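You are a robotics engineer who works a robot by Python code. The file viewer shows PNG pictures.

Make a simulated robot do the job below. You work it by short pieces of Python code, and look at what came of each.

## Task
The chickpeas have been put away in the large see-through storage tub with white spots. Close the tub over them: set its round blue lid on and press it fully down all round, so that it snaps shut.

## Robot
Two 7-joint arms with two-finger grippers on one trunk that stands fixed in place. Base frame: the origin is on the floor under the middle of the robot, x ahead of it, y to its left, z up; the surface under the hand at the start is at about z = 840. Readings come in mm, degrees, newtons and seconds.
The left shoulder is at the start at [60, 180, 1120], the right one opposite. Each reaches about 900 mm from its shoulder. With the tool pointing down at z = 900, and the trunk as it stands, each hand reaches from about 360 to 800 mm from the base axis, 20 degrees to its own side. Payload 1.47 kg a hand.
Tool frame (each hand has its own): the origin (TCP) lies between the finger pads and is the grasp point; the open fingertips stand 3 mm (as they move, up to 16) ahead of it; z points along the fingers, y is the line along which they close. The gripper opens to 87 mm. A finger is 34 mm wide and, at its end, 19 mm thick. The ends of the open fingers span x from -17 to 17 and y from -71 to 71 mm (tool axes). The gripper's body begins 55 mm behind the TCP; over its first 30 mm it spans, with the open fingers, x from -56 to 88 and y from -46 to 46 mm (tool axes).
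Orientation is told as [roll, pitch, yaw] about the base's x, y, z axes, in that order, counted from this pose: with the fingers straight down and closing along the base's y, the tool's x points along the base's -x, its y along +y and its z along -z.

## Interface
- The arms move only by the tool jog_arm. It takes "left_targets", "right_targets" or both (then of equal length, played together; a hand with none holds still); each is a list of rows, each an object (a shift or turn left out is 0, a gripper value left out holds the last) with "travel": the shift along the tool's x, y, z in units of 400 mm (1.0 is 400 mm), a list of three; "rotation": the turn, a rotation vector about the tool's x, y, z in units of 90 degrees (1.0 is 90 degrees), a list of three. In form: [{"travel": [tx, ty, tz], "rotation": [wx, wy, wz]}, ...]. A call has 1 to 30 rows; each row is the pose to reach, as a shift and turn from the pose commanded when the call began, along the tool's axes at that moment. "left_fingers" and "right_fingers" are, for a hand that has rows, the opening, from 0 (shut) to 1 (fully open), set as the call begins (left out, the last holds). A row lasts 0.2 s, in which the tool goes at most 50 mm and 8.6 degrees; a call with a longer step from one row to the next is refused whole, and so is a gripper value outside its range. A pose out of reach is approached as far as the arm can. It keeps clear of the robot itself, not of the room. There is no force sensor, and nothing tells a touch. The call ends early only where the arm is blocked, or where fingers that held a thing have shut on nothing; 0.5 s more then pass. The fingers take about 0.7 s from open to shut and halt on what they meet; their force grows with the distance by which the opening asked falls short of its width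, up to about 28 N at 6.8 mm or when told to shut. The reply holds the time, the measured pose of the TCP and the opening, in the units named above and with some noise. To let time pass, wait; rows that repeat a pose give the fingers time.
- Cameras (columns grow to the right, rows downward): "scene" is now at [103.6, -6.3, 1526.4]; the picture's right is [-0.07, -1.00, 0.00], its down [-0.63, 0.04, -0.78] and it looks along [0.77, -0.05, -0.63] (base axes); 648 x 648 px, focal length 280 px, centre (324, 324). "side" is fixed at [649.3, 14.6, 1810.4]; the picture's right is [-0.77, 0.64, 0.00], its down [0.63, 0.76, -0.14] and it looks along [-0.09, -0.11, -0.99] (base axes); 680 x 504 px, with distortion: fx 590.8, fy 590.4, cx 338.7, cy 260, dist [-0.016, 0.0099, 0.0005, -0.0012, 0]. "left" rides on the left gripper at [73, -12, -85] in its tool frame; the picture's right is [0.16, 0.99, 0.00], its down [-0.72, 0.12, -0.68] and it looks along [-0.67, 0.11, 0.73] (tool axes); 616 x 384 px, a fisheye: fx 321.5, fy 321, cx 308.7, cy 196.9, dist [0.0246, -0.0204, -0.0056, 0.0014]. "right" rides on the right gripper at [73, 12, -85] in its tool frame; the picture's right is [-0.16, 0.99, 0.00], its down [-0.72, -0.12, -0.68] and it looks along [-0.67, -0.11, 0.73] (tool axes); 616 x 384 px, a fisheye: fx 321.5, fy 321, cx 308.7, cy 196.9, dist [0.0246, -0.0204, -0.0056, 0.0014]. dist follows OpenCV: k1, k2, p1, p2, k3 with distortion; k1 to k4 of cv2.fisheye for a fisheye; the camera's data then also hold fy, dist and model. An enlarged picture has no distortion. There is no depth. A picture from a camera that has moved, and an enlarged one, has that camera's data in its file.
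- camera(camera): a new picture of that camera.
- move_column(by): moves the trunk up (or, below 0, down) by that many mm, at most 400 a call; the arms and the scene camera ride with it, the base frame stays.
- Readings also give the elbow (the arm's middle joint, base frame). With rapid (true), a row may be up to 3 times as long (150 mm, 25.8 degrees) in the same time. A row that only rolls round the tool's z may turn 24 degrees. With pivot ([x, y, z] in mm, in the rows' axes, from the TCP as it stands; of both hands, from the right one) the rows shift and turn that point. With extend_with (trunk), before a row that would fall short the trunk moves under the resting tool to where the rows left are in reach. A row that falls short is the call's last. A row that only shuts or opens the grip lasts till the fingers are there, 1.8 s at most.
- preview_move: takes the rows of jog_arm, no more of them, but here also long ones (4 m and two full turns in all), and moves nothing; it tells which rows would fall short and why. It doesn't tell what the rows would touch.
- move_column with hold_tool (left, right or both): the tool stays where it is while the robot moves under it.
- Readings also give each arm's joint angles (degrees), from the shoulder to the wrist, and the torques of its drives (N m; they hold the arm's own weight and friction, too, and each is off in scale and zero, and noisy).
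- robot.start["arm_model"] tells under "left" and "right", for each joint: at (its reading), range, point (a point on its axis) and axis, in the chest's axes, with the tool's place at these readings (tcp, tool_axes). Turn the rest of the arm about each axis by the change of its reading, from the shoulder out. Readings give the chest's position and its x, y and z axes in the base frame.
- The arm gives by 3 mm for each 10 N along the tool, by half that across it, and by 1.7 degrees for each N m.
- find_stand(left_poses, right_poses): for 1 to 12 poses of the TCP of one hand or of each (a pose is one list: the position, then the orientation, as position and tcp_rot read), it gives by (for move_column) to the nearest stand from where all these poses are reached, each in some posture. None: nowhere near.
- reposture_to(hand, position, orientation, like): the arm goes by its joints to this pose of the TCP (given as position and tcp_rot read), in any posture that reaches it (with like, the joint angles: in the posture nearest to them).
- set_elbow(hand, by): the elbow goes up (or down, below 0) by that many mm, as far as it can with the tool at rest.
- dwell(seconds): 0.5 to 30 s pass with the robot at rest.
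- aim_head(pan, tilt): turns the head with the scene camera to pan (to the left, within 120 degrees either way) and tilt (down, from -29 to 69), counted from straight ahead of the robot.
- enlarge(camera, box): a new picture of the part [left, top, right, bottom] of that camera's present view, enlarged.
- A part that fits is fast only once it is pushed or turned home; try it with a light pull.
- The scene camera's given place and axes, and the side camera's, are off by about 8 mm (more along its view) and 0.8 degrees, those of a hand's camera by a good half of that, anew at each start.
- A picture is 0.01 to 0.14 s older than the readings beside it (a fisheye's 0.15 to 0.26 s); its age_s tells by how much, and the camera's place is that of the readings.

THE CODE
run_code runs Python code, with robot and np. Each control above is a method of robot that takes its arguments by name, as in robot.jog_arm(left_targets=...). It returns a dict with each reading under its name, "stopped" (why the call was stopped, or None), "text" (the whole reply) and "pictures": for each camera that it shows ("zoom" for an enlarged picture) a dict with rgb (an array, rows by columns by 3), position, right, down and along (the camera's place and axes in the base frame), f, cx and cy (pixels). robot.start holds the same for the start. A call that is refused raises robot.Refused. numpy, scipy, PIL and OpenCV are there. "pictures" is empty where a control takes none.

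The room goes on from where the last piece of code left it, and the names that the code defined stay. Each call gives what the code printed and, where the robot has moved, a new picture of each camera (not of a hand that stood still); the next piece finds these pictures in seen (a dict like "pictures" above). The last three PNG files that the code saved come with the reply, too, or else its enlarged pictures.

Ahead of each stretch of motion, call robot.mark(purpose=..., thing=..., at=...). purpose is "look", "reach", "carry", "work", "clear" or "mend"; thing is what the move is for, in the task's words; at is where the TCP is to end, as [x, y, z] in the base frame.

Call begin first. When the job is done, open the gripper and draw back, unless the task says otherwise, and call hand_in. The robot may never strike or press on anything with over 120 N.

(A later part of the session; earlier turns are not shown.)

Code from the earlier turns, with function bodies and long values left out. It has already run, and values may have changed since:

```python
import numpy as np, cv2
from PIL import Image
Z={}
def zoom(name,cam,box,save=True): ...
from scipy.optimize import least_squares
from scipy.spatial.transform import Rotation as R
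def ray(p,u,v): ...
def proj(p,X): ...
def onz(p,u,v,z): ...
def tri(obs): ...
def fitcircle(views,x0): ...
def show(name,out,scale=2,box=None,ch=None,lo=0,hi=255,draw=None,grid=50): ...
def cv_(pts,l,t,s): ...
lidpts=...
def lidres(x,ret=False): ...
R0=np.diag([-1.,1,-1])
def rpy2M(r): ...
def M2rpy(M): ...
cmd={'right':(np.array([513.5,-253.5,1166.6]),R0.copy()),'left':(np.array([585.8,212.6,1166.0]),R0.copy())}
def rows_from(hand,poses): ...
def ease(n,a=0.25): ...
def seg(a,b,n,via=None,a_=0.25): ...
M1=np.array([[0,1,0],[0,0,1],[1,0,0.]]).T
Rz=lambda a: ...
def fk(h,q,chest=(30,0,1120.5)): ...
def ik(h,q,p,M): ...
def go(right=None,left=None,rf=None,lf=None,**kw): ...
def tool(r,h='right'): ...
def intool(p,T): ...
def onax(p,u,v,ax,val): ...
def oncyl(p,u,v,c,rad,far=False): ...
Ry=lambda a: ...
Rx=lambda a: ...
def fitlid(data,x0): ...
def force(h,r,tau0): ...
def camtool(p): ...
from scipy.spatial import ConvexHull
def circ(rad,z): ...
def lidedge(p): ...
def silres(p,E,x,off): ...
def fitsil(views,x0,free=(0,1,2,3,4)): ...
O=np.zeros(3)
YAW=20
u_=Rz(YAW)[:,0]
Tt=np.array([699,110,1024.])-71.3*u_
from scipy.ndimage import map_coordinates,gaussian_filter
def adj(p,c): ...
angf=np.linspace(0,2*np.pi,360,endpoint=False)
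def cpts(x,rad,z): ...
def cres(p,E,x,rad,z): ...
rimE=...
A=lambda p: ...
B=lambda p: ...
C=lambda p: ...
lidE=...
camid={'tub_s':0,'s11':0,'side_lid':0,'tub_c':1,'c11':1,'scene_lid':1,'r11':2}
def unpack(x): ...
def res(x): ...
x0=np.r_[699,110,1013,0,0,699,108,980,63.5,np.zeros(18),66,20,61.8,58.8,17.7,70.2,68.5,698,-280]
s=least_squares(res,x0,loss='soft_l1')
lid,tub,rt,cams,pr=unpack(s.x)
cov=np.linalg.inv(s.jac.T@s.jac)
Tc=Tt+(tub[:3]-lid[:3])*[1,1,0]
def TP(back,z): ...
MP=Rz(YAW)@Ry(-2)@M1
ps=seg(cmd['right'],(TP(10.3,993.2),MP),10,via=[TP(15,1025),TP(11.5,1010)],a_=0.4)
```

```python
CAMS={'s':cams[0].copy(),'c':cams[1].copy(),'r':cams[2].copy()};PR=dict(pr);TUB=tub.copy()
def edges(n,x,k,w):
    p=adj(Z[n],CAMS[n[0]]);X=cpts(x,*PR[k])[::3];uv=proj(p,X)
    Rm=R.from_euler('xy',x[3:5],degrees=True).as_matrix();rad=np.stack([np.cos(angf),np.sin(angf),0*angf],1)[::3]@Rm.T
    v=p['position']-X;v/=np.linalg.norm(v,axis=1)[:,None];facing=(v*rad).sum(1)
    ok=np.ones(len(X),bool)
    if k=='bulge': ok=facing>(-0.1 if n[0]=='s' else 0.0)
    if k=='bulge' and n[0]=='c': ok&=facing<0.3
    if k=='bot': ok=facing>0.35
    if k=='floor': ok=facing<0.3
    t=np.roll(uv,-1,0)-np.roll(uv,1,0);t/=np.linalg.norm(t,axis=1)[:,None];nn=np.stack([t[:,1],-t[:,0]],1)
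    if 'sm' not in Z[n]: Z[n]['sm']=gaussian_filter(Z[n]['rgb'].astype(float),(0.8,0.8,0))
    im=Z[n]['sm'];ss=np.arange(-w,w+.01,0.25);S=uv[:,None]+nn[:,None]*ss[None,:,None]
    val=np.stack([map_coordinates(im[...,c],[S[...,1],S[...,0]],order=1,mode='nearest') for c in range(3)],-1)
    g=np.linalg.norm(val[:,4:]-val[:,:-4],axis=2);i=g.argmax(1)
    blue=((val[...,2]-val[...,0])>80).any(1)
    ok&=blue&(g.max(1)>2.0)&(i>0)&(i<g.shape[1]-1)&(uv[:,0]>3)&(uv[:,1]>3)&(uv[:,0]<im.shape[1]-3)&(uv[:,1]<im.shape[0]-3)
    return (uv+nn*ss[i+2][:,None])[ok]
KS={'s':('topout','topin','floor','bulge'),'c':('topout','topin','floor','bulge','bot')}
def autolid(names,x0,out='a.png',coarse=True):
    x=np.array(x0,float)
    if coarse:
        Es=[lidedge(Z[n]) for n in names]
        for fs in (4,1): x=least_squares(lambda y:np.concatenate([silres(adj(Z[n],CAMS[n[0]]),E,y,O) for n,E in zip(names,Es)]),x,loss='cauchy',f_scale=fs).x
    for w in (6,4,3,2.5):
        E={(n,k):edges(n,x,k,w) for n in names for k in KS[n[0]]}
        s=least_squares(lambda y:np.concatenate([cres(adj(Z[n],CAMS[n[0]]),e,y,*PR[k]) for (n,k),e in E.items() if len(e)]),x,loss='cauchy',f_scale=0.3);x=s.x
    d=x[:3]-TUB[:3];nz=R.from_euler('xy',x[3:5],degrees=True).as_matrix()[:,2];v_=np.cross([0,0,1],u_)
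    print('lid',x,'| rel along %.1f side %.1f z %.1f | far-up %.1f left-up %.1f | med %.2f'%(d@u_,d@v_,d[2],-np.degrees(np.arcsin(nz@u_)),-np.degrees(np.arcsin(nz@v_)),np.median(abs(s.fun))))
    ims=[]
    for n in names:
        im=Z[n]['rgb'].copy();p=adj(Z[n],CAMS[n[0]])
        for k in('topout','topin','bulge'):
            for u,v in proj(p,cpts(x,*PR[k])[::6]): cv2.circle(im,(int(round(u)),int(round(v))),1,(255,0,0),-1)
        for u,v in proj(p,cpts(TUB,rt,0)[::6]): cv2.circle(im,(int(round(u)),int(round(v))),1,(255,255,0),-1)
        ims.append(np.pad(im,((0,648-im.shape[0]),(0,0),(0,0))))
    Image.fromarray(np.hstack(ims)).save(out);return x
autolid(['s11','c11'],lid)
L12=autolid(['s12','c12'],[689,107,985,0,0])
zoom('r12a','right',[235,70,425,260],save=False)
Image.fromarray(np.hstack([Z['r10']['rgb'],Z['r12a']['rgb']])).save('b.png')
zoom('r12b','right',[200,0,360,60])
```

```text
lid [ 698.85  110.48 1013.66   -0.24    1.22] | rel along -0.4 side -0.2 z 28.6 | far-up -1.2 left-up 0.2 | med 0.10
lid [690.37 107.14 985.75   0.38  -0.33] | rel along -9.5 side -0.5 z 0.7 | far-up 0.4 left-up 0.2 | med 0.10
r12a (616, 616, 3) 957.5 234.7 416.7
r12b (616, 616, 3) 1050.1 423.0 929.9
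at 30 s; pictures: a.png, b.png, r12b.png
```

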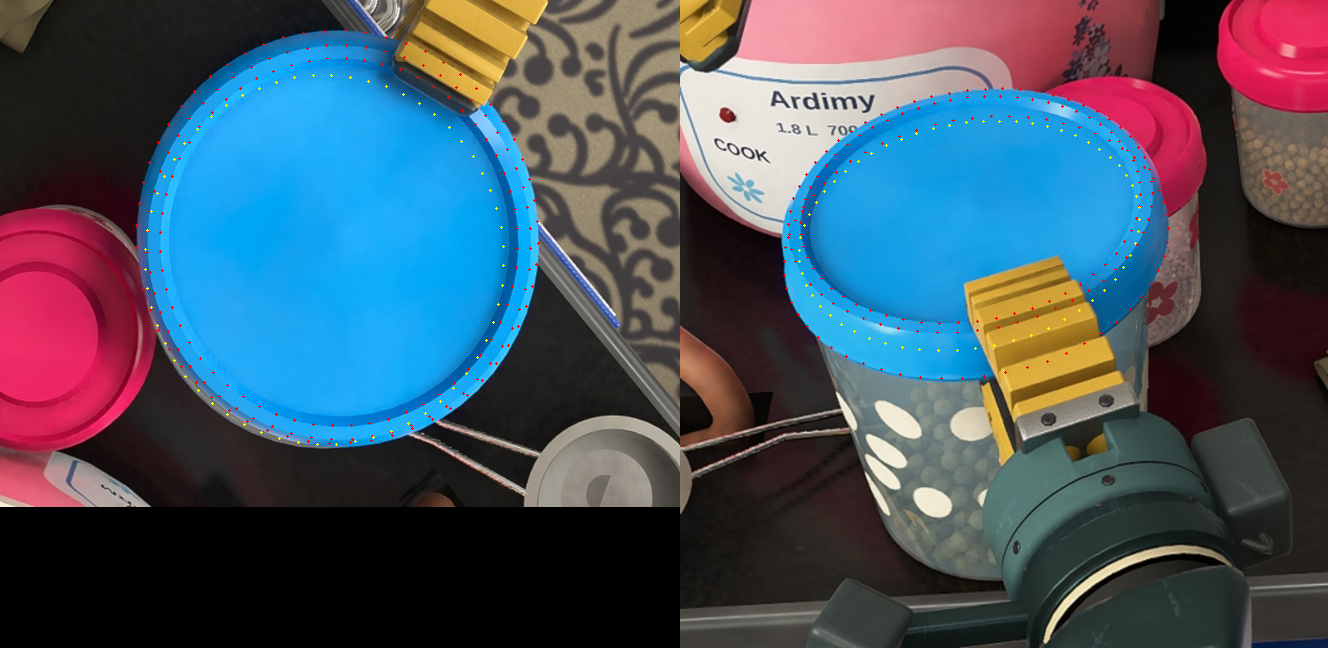

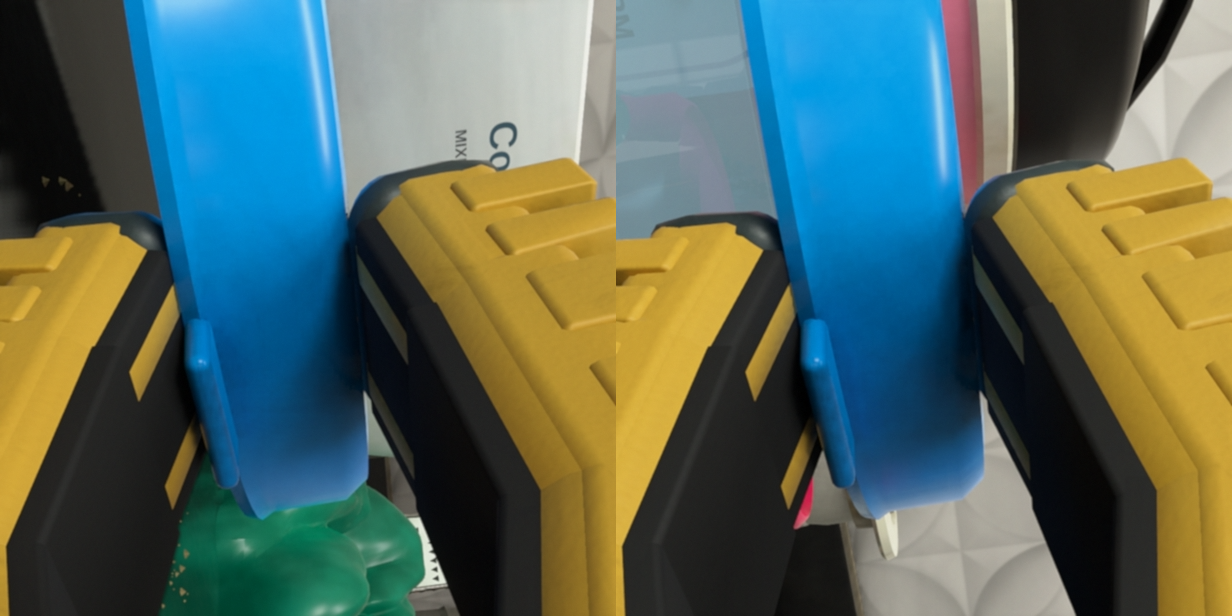

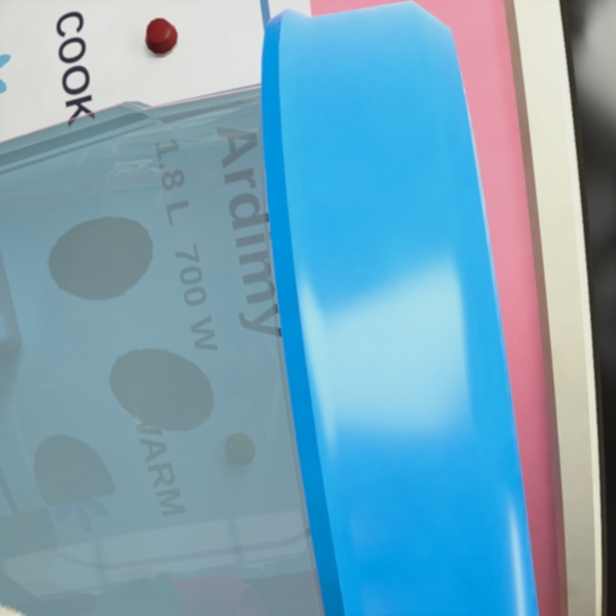

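```python
v_=np.cross([0,0,1],u_)
Tc=Tc+0.5*v_
ps=[(TP(10.3,z),MP) for z in (992.3,992,991,989,986.5,984.5,983.5)]
r=go(right=ps,rf=26/87)
def look(i,x0):
    zoom(f's{i}','side',[285,355,430,485],save=False);zoom(f'c{i}','scene',[234,312,320,398],save=False)
    x=autolid([f's{i}',f'c{i}'],x0);return x
L13=look(13,L12+[0,0,-2,3,-8]);zoom('r13','right',[130,0,440,300])
```

```text
clock: 32.0
left_position: [585.6, 212.6, 1166.4]
left_tcp_rot: [-0.1, -0.1, 0.0]
left_gripper_width: 87.0
left_joint angles: [-4.9, 27.0, 0.8, 81.8, -21.1, 74.4, 12.0]
left_joint torques: [-5.43, -17.14, 4.36, -7.43, 0.01, 0.16, -0.09]
left_elbow: [256.9, 268.7, 1415.3]
right_position: [623.5, 82.9, 984.4]
right_tcp_rot: [92.3, 0.1, -69.9]
right_gripper_width: 28.0
right_joint angles: [34.6, 101.0, 64.8, 112.2, -24.7, -63.6, -0.4]
right_joint torques: [-7.67, -12.68, 9.85, 3.74, -1.39, 0.16, 0.18]
right_elbow: [368.9, -313.1, 979.2]
right joints allow a turn about the tool's z of: [190.0, -300.0]
trunk travel left (down, up): [-120.0, 110.0]
chest position: [29.4, 0.1, 1121.5]
chest axes: [[1.0, 0.0, 0.0], [0.0, 1.0, 0.0], [0.0, 0.0, 1.0]]
head pan, tilt: [-3.9, 39.1]
s13 (507, 680, 3) 2293.6 266.1 -369.3
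c13 (648, 648, 3) 2109.7 678.1 90.4
lid [690.29 106.73 981.21   4.46  -6.65] | rel along -9.7 side -0.8 z -3.8 | far-up 7.8 left-up 1.9 | med 0.09
r13 (616, 616, 3) 504.1 364.7 415.7
at 32 s; pictures: scene, right, side, a.png, r13.png
```

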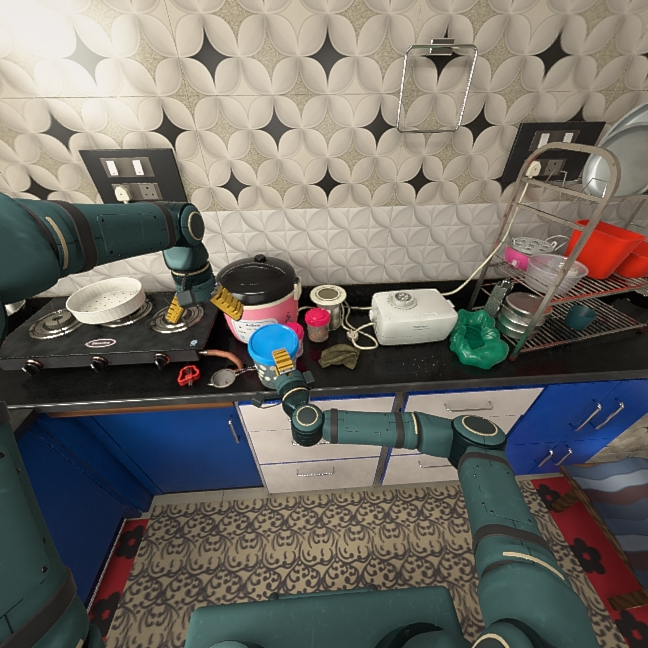

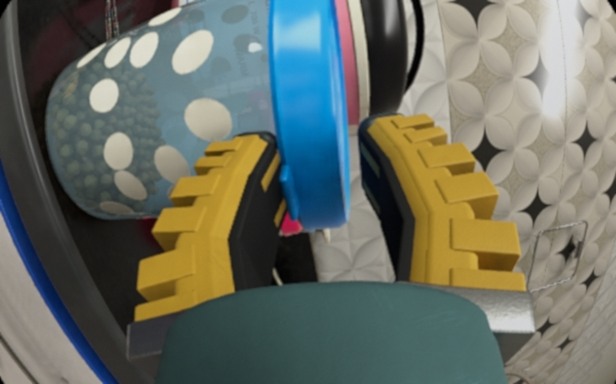

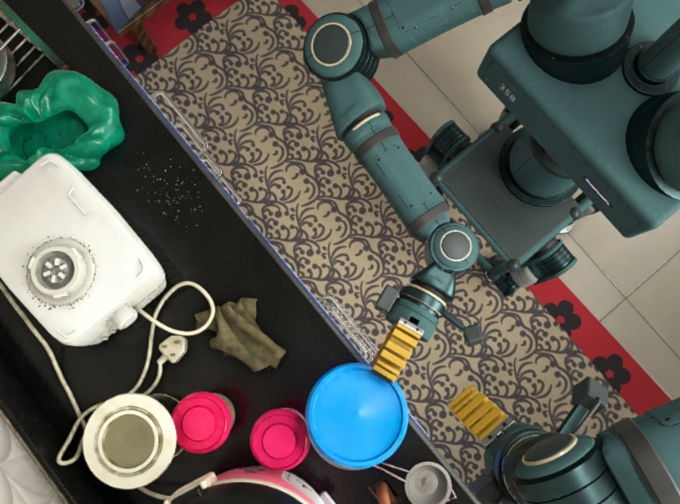

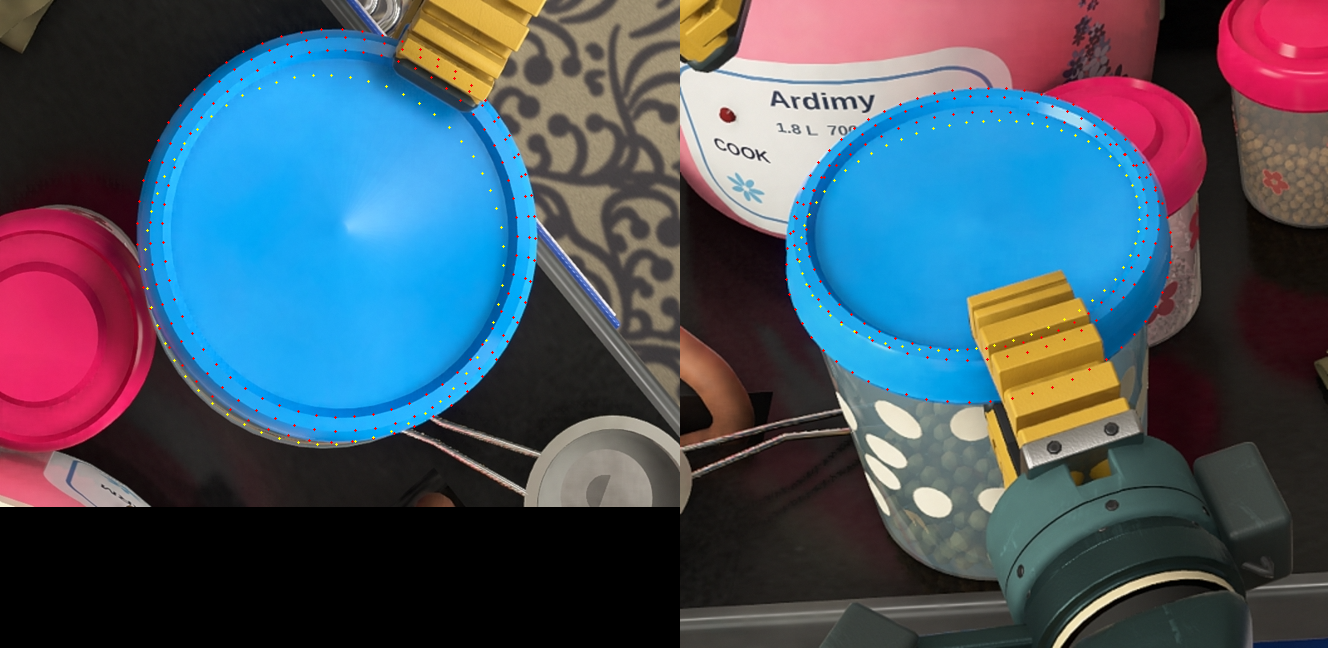

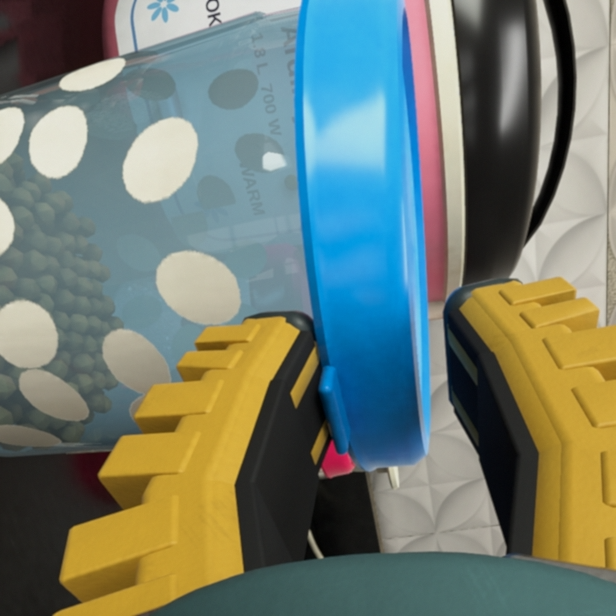

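```python
r=go(right=[(TP(10.3,z),MP) for z in (981.8,979.5,977.5,976.5)])
L14=look(14,L13+[0,0,-1,1,-3]);zoom('r14','right',[215,40,425,260])
```

```text
clock: 33.0
left_position: [585.7, 212.6, 1166.3]
left_tcp_rot: [-0.1, -0.1, 0.0]
left_gripper_width: 87.0
left_joint angles: [-4.9, 27.0, 0.8, 81.8, -21.1, 74.4, 12.0]
left_joint torques: [-5.49, -17.03, 4.41, -7.46, -0.02, 0.14, -0.13]
left_elbow: [256.9, 268.7, 1415.3]
right_position: [622.5, 83.7, 977.2]
right_tcp_rot: [92.3, 0.2, -69.9]
right_gripper_width: 28.0
right_joint angles: [34.8, 101.5, 64.2, 111.7, -25.6, -63.3, 0.1]
right_joint torques: [-7.64, -12.62, 9.77, 4.15, -1.4, 0.02, 0.14]
right_elbow: [369.5, -316.0, 977.3]
right joints allow a turn about the tool's z of: [190.0, -310.0]
trunk travel left (down, up): [-120.0, 110.0]
chest position: [29.4, 0.1, 1121.5]
chest axes: [[1.0, 0.0, 0.0], [0.0, 1.0, 0.0], [0.0, 0.0, 1.0]]
head pan, tilt: [-3.9, 39.1]
s14 (507, 680, 3) 2293.6 266.1 -369.3
c14 (648, 648, 3) 2109.7 678.1 90.4
lid [690.33 106.75 979.68   6.58 -10.03] | rel along -9.7 side -0.8 z -5.4 | far-up 11.6 left-up 2.8 | med 0.09
r14 (616, 616, 3) 807.7 273.2 448.0
at 33 s; pictures: scene, right, side, a.png, r14.png
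```

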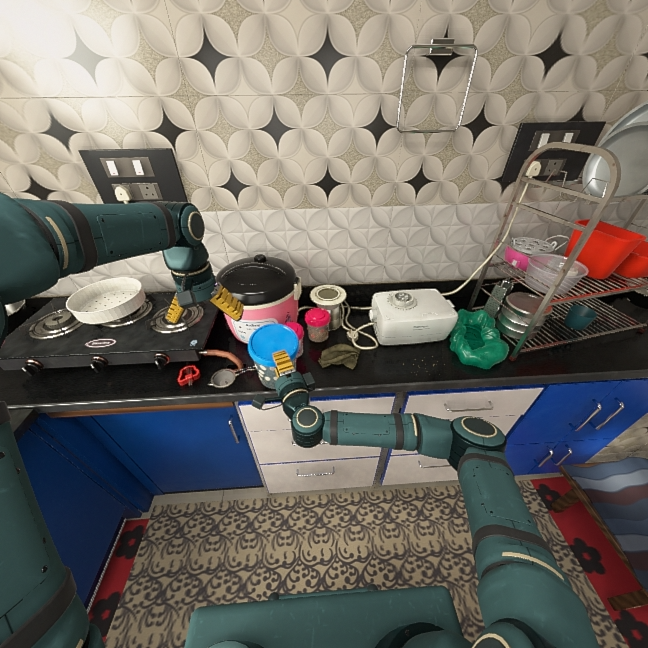

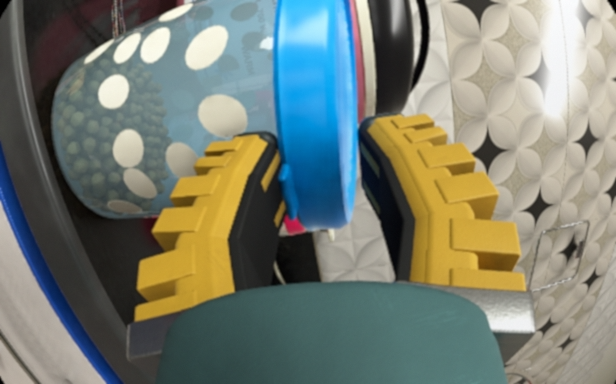

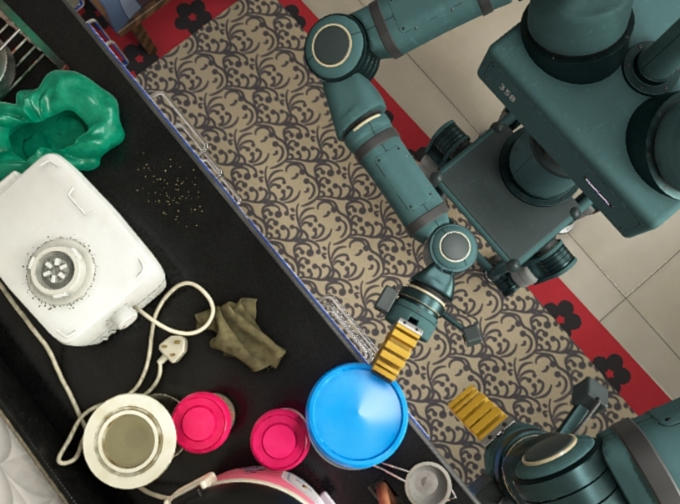

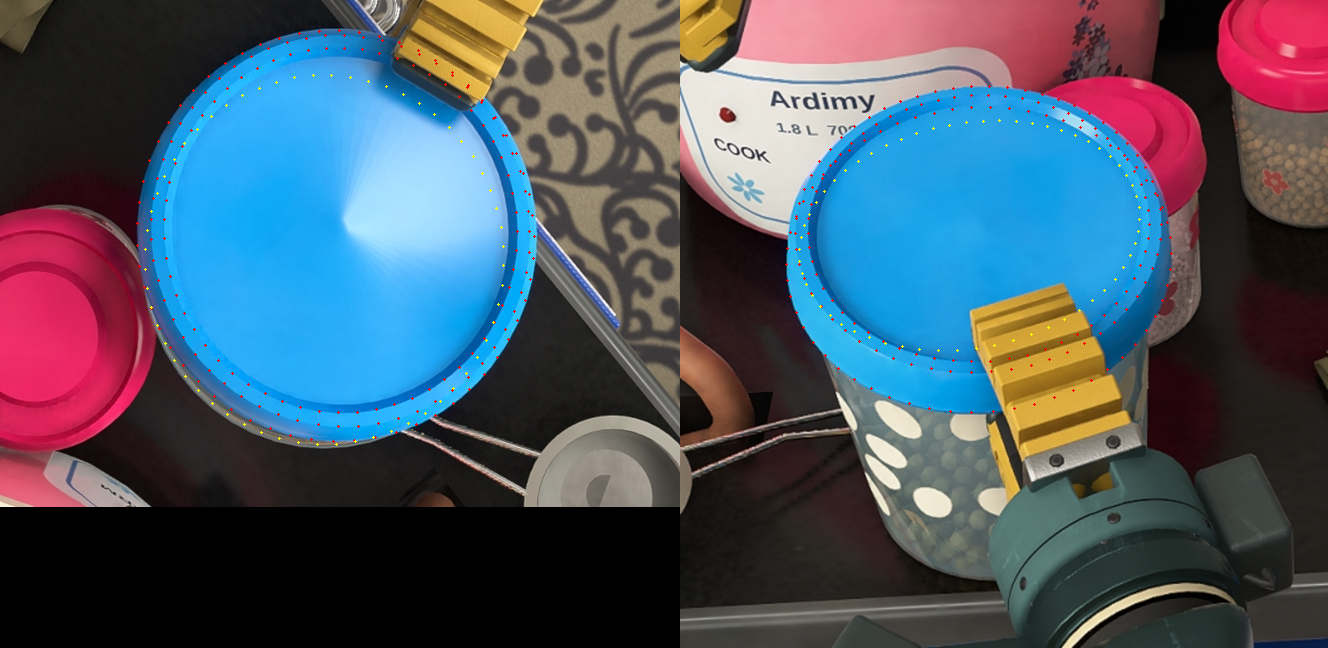

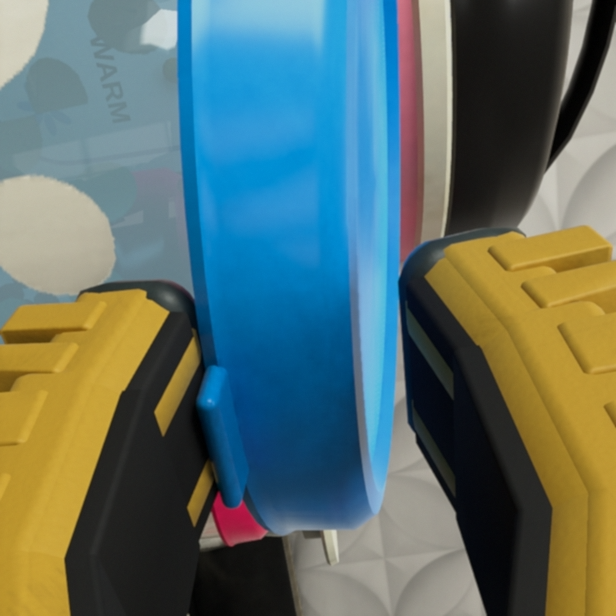

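```python
robot.mark(purpose='work',thing='round blue lid',at=TP(12.7,958.5).tolist())
MH=Rz(YAW)@M1
bz=[(10.5,974.5),(12.5,973.3),(19,972.8),(26.5,972),(29.5,968),(29,961.5),(26,958.5),(23,958.5),(20,958.5),(17.5,958.5),(15.3,958.5),(13.7,958.5),(12.7,958.5)]
r=go(right=[(TP(b,z)+0.5*v_,MP if i<4 else MH) for i,(b,z) in enumerate(bz)])
L15=look(15,np.r_[TUB[:3]+[0,0,-12],0,0]);zoom('r15','right',[130,0,440,300])
```

```text
clock: 35.9
left_position: [585.6, 212.5, 1166.5]
left_tcp_rot: [-0.1, -0.1, 0.0]
left_gripper_width: 87.0
left_joint angles: [-5.0, 26.9, 0.8, 81.8, -21.1, 74.4, 12.0]
left_joint torques: [-5.44, -17.08, 4.37, -7.41, -0.01, 0.1, -0.12]
left_elbow: [256.9, 268.7, 1415.3]
right_position: [620.9, 83.2, 958.4]
right_tcp_rot: [90.0, 0.0, -69.9]
right_gripper_width: 28.0
right_joint angles: [35.4, 102.3, 63.3, 111.5, -24.5, -63.1, -0.7]
right_joint torques: [-8.0, -13.1, 9.86, 4.08, -1.24, 0.19, 0.08]
right_elbow: [367.2, -313.9, 974.4]
right joints allow a turn about the tool's z of: [190.0, -310.0]
trunk travel left (down, up): [-120.0, 110.0]
chest position: [29.6, 0.9, 1120.3]
chest axes: [[1.0, 0.0, 0.0], [0.0, 1.0, 0.0], [0.0, 0.0, 1.0]]
head pan, tilt: [-3.9, 39.1]
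s15 (507, 680, 3) 2293.6 266.1 -369.3
c15 (648, 648, 3) 2109.7 678.1 90.4
lid [700.06 110.84 969.79   0.33  -0.07] | rel along 0.9 side -0.3 z -15.2 | far-up 0.2 left-up 0.3 | med 0.10
r15 (616, 616, 3) 504.1 364.7 415.7
at 36 s; pictures: scene, right, side, a.png, r15.png
```

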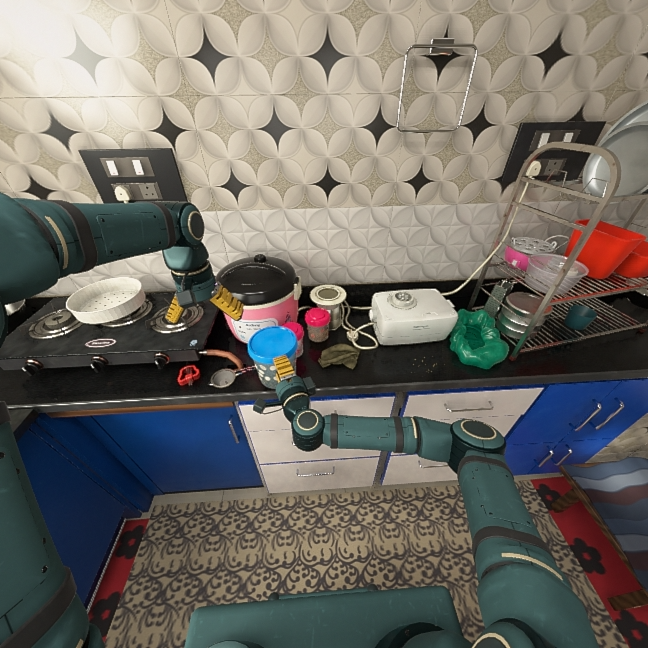

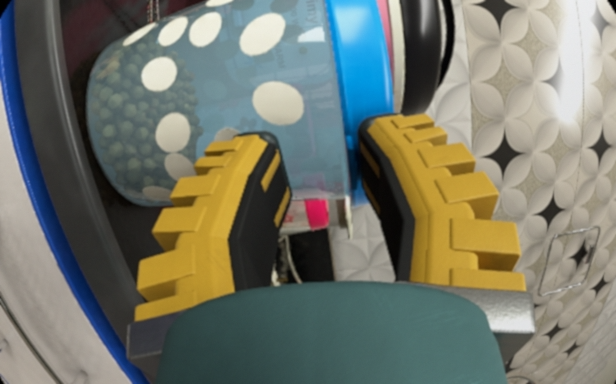

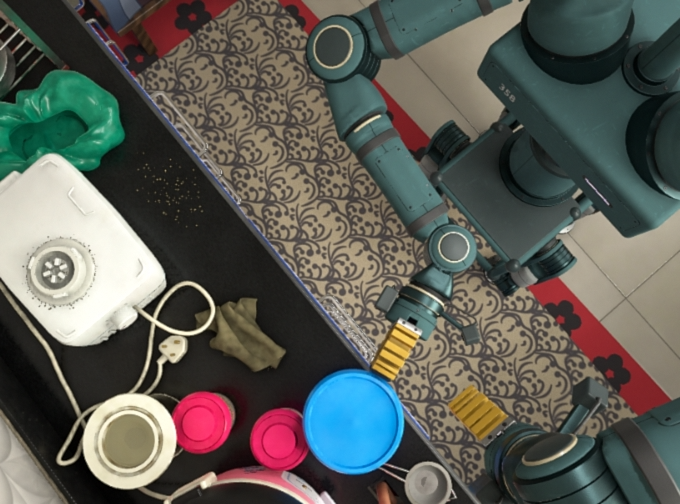

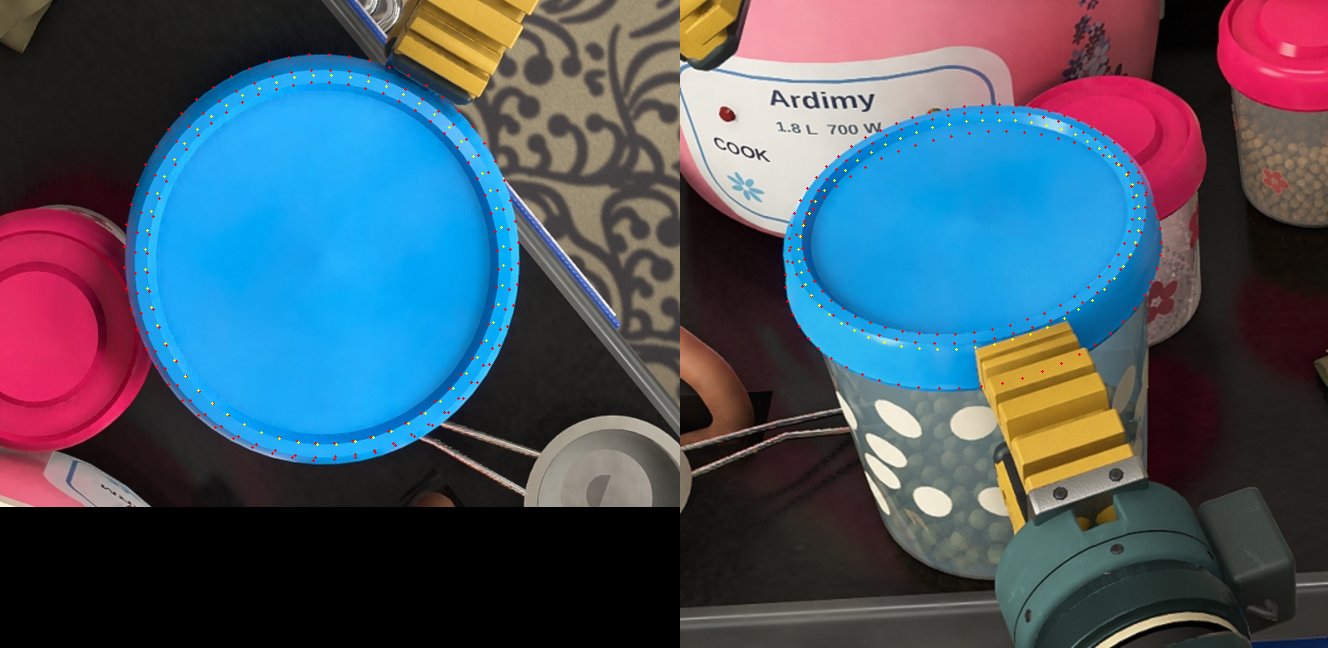

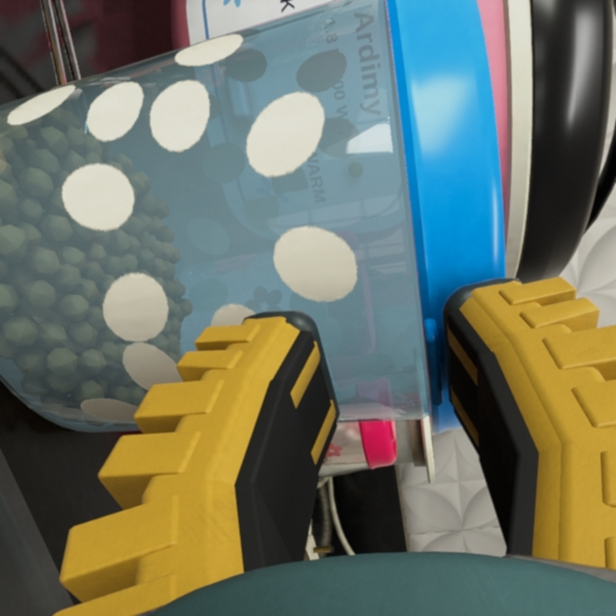

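```python
robot.mark(purpose='reach',thing='round blue lid',at=[699.5,110.8,1010])
n=12
Lp=np.array([699.5,110.8,1011.])
pl=seg(cmd['left'],(Lp,R0),n,via=[[695,115,1130]],a_=0.35)
prr=seg(cmd['right'],(TP(36,958.5),MH),5,a_=0.4);prr+= [prr[-1]]*(n-5)
print(robot.preview_move(left_targets=rows_from('left',pl+[(Lp-[0,0,35],R0)]),right_targets=rows_from('right',prr+[prr[-1]]))['text'])
r=go(right=prr,left=pl,lf=0)
tauL=np.array(r['left_joint torques'])
L16=look(16,L15);zoom('r16','right',[290,0,400,100]);zoom('l16','left',[130,10,480,290])
```

```text
every row is in reach
clock: 38.6
left_position: [699.6, 112.2, 1012.3]
left_tcp_rot: [0.0, 0.2, 0.0]
left_gripper_width: 0.0
left_joint angles: [-8.1, 57.3, 0.3, 57.9, -21.5, 69.3, 16.8]
left_joint torques: [-7.45, -23.96, 3.5, -7.07, -0.09, 0.06, -0.08]
left_elbow: [384.0, 191.8, 1291.0]
right_position: [598.9, 73.5, 958.1]
right_tcp_rot: [90.0, -0.2, -69.9]
right_gripper_width: 28.0
right_joint angles: [37.5, 102.0, 61.9, 115.9, -25.2, -65.6, -1.3]
right_joint torques: [-7.52, -12.19, 9.42, 4.12, -1.35, 0.16, 0.13]
right_elbow: [359.3, -326.1, 969.5]
left joints allow a turn about the tool's z of: [200.0, -180.0]
right joints allow a turn about the tool's z of: [190.0, -280.0]
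trunk travel left (down, up): [-120.0, 110.0]
chest position: [29.7, 0.9, 1120.3]
chest axes: [[1.0, 0.0, -0.0001], [0.0, 1.0, 0.0], [0.0001, 0.0, 1.0]]
head pan, tilt: [-3.9, 39.1]
s16 (507, 680, 3) 2293.6 266.1 -369.3
c16 (648, 648, 3) 2109.7 678.1 90.4
lid [700.07 110.77 969.63   0.24  -0.05] | rel along 0.9 side -0.4 z -15.4 | far-up 0.1 left-up 0.2 | med 0.10
r16 (616, 616, 3) 1501.9 106.9 1082.8
l16 (616, 616, 3) 444.9 316.1 399.6
at 39 s; pictures: scene, right, left, side, a.png, r16.png, l16.png
```

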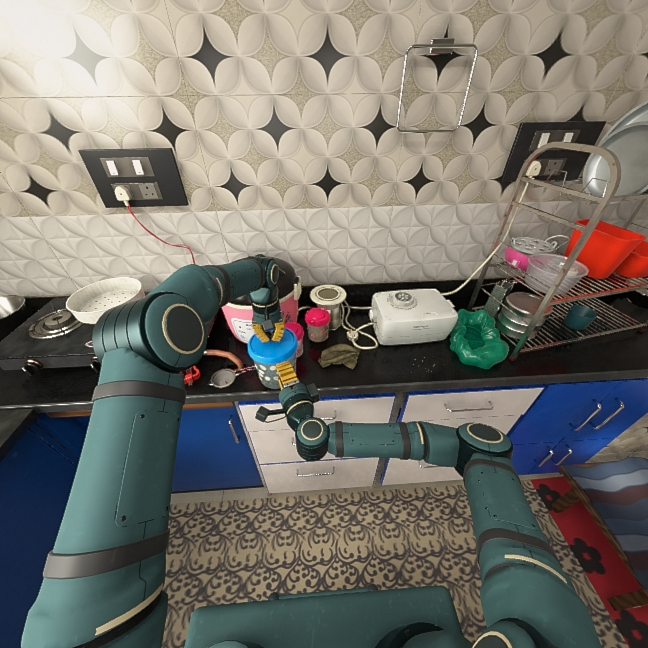

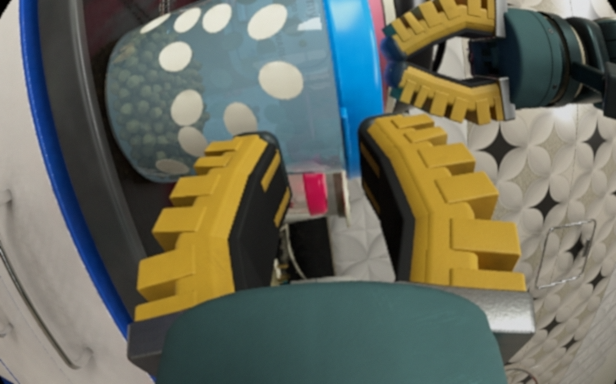

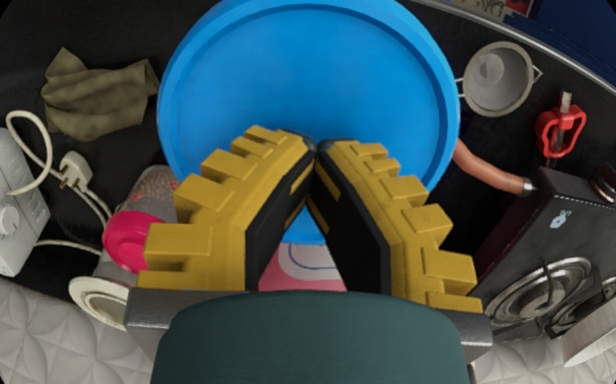

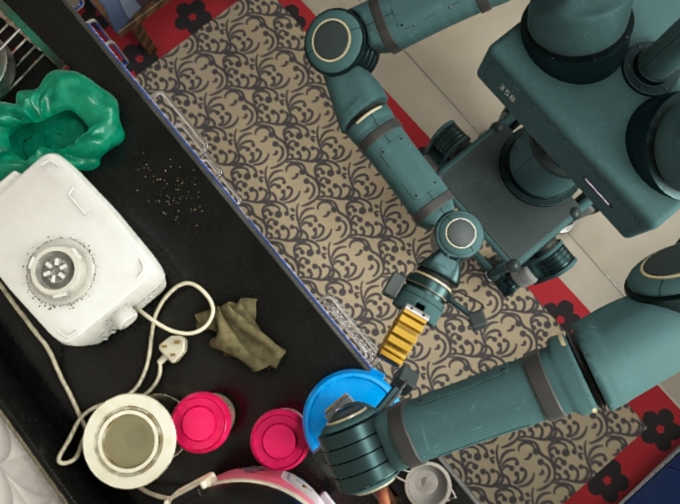

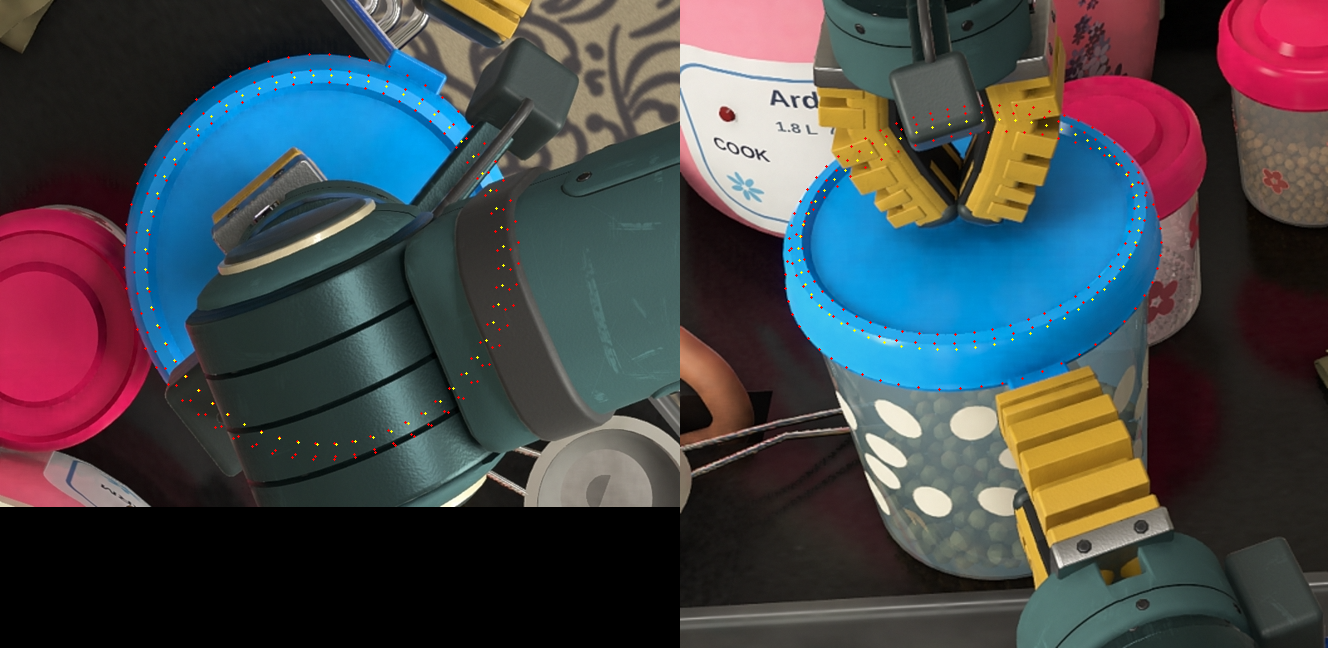

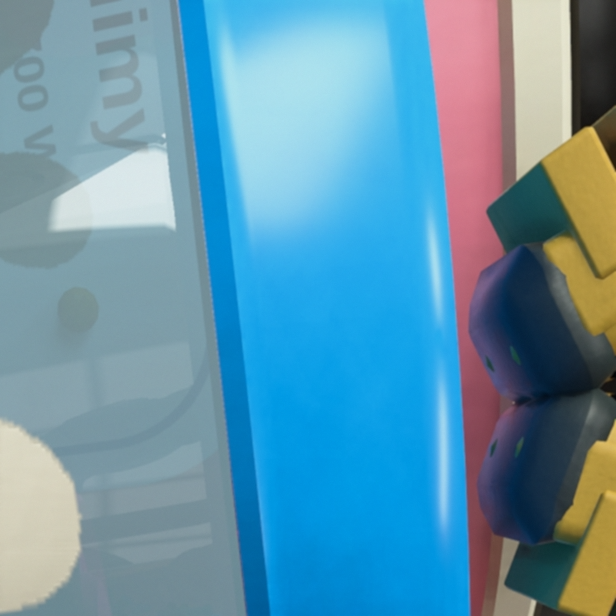

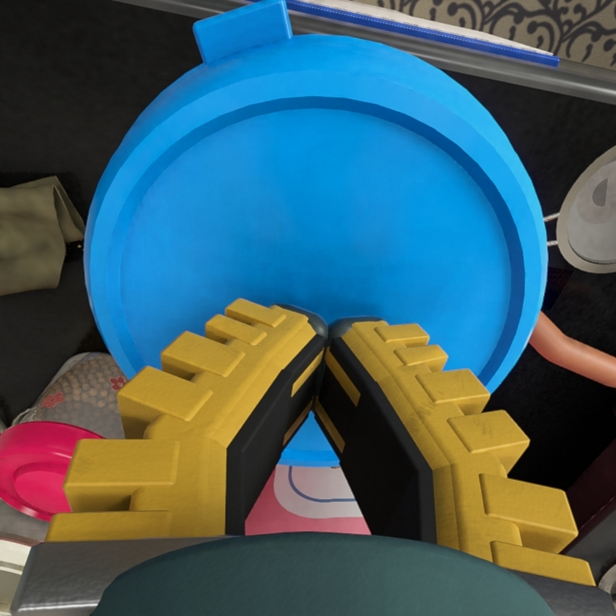

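```python
zoom('r16w','right',[180,0,440,200],save=False)
robot.mark(purpose='work',thing='round blue lid',at=[700,110.8,1002])
def LPp(z): return (np.array([699.5+0.2*max(0,1005-z),110.8,z]),R0)
r=go(left=[LPp(z) for z in (1008,1005,1002,998.5,995,992,989.5,988)])
print('force',force('left',r,tauL))
zoom('r17','right',[290,0,400,100],save=False);zoom('r17w','right',[180,0,440,200],save=False)
L17=look(17,L16)
Image.fromarray(np.vstack([np.hstack([Z['r16']['rgb'],Z['r17']['rgb']]),np.hstack([Z['r16w']['rgb'],Z['r17w']['rgb']])])).save('b.png')
```

```text
r16w (616, 616, 3) 625.6 304.2 538.6
clock: 40.4
left_position: [701.7, 110.9, 999.6]
left_tcp_rot: [-0.1, 0.0, 0.0]
left_gripper_width: 0.0
left_joint angles: [-7.8, 58.9, 0.1, 57.0, -21.4, 68.5, 16.6]
left_joint torques: [-4.23, -13.05, 2.48, -3.37, -0.09, -1.56, -0.08]
left_elbow: [385.0, 191.0, 1284.4]
right_position: [598.2, 75.1, 959.2]
right_tcp_rot: [90.1, -0.3, -69.9]
right_gripper_width: 28.0
right_joint angles: [37.5, 102.0, 61.9, 115.9, -25.3, -65.6, -1.3]
right_joint torques: [-7.6, -12.01, 9.61, 4.35, -1.33, 0.14, 0.13]
right_elbow: [360.6, -324.6, 966.9]
left joints allow a turn about the tool's z of: [200.0, -180.0]
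trunk travel left (down, up): [-120.0, 110.0]
chest position: [28.9, -0.2, 1119.6]
chest axes: [[1.0, 0.0, 0.002], [0.0, 1.0, 0.0], [-0.002, 0.0, 1.0]]
head pan, tilt: [-3.9, 39.1]
force [-8.01  2.25 19.12]
r17 (616, 616, 3) 1501.9 106.9 1082.8
r17w (616, 616, 3) 625.6 304.2 538.6
s17 (507, 680, 3) 2293.6 266.1 -369.3
c17 (648, 648, 3) 2109.7 678.1 90.4
lid [700.09 110.76 968.53   0.33   0.09] | rel along 0.9 side -0.4 z -16.5 | far-up 0.0 left-up 0.3 | med 0.10
at 40 s; pictures: scene, left, side, a.png, b.png
```

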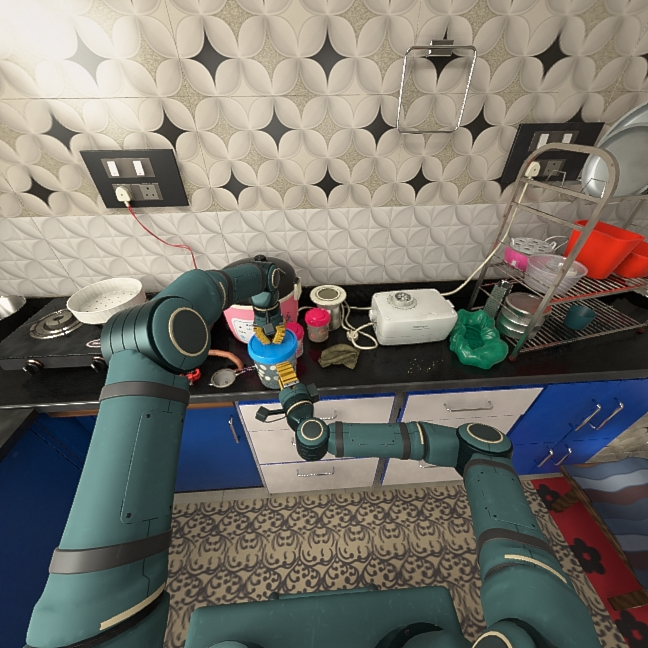

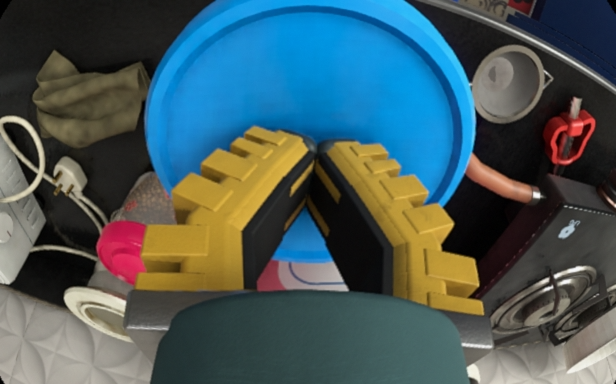

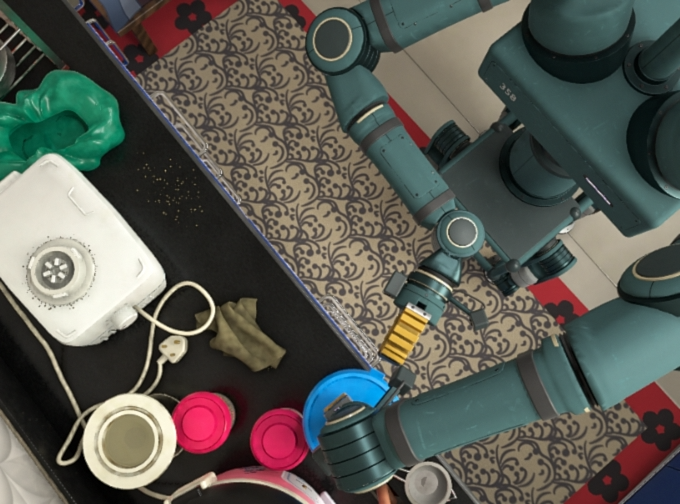

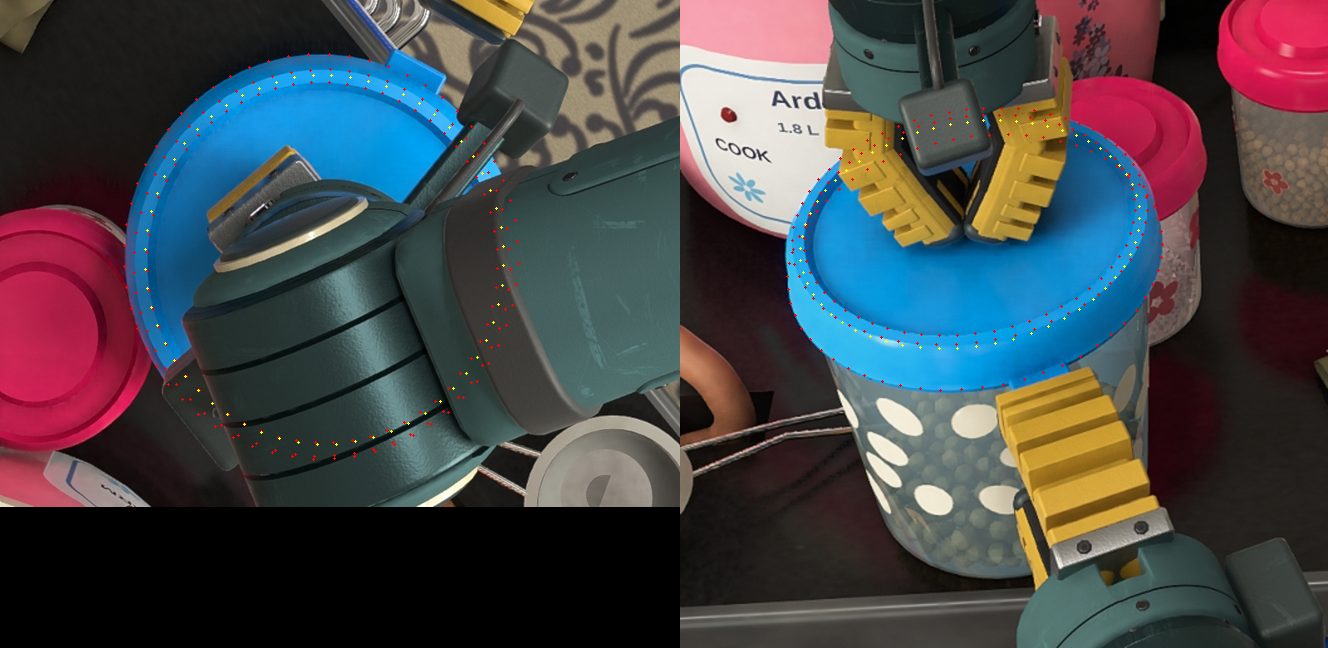

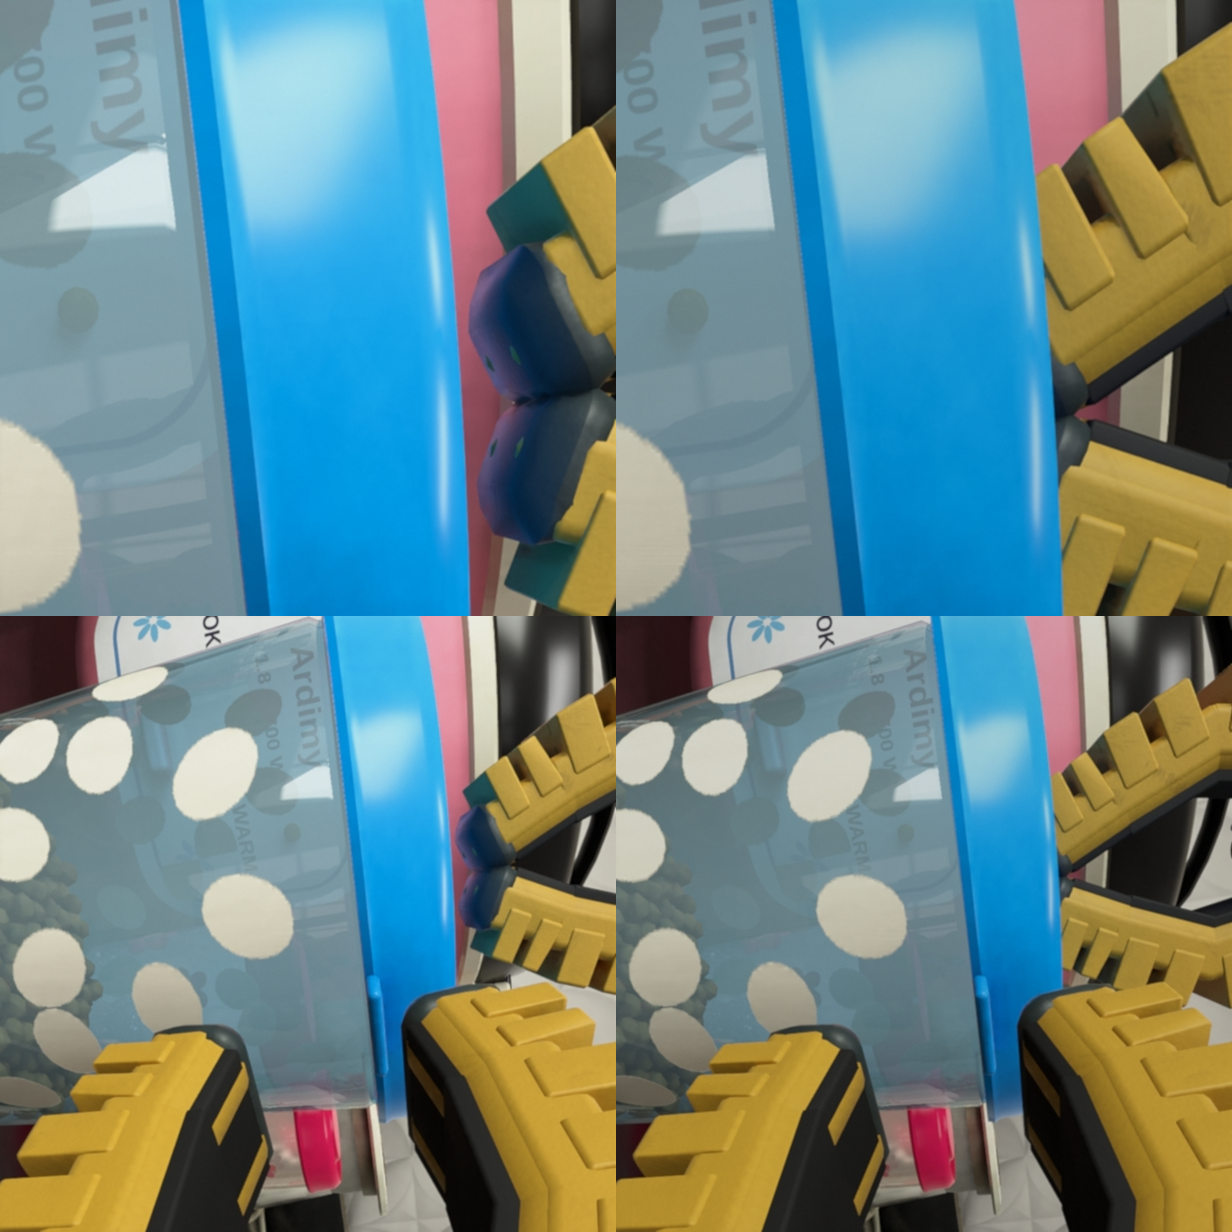

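```python
r=go(left=[(np.array([x,111,z]),R0) for x,z in ((701.5,986.5),(700.7,983.5),(700.5,980),(700.5,976.5),(700.6,974),(700.6,973))])
print('force',force('left',r,tauL))
zoom('r18','right',[290,0,400,100],save=False);zoom('r18w','right',[180,0,440,200],save=False)
L18=look(18,L17)
Image.fromarray(np.vstack([np.hstack([Z[f'r{i}']['rgb'] for i in (16,17,18)]),np.hstack([Z[f'r{i}w']['rgb'] for i in (16,17,18)])])).save('b.png')
```

```text
clock: 41.7
left_position: [701.1, 112.1, 999.1]
left_tcp_rot: [-0.2, -0.5, 0.2]
left_gripper_width: 0.0
left_joint angles: [-7.7, 58.9, 0.0, 57.3, -21.5, 67.8, 16.7]
left_joint torques: [0.5, 4.11, 0.49, 5.58, 0.4, -0.55, -0.11]
left_elbow: [385.0, 191.0, 1284.4]
right_position: [597.2, 74.2, 959.7]
right_tcp_rot: [90.2, -0.2, -69.9]
right_gripper_width: 28.0
right_joint angles: [37.5, 102.0, 61.8, 115.9, -25.3, -65.6, -1.3]
right_joint torques: [-7.63, -11.9, 9.52, 4.25, -1.34, 0.12, 0.13]
right_elbow: [360.6, -324.6, 966.9]
left joints allow a turn about the tool's z of: [200.0, -180.0]
trunk travel left (down, up): [-120.0, 110.0]
chest position: [26.4, -0.1, 1120.0]
chest axes: [[1.0, 0.0, 0.0034], [0.0, 1.0, 0.0003], [-0.0034, -0.0003, 1.0]]
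head pan, tilt: [-3.9, 39.1]
force [-2.82  3.58 45.16]
r18 (616, 616, 3) 1501.9 106.9 1082.8
r18w (616, 616, 3) 625.6 304.2 538.6
s18 (507, 680, 3) 2293.6 266.1 -369.3
c18 (648, 648, 3) 2109.7 678.1 90.4
lid [699.87 110.75 968.33   0.29  -0.12] | rel along 0.7 side -0.3 z -16.7 | far-up 0.2 left-up 0.2 | med 0.10
at 42 s; pictures: scene, side, a.png, b.png
```

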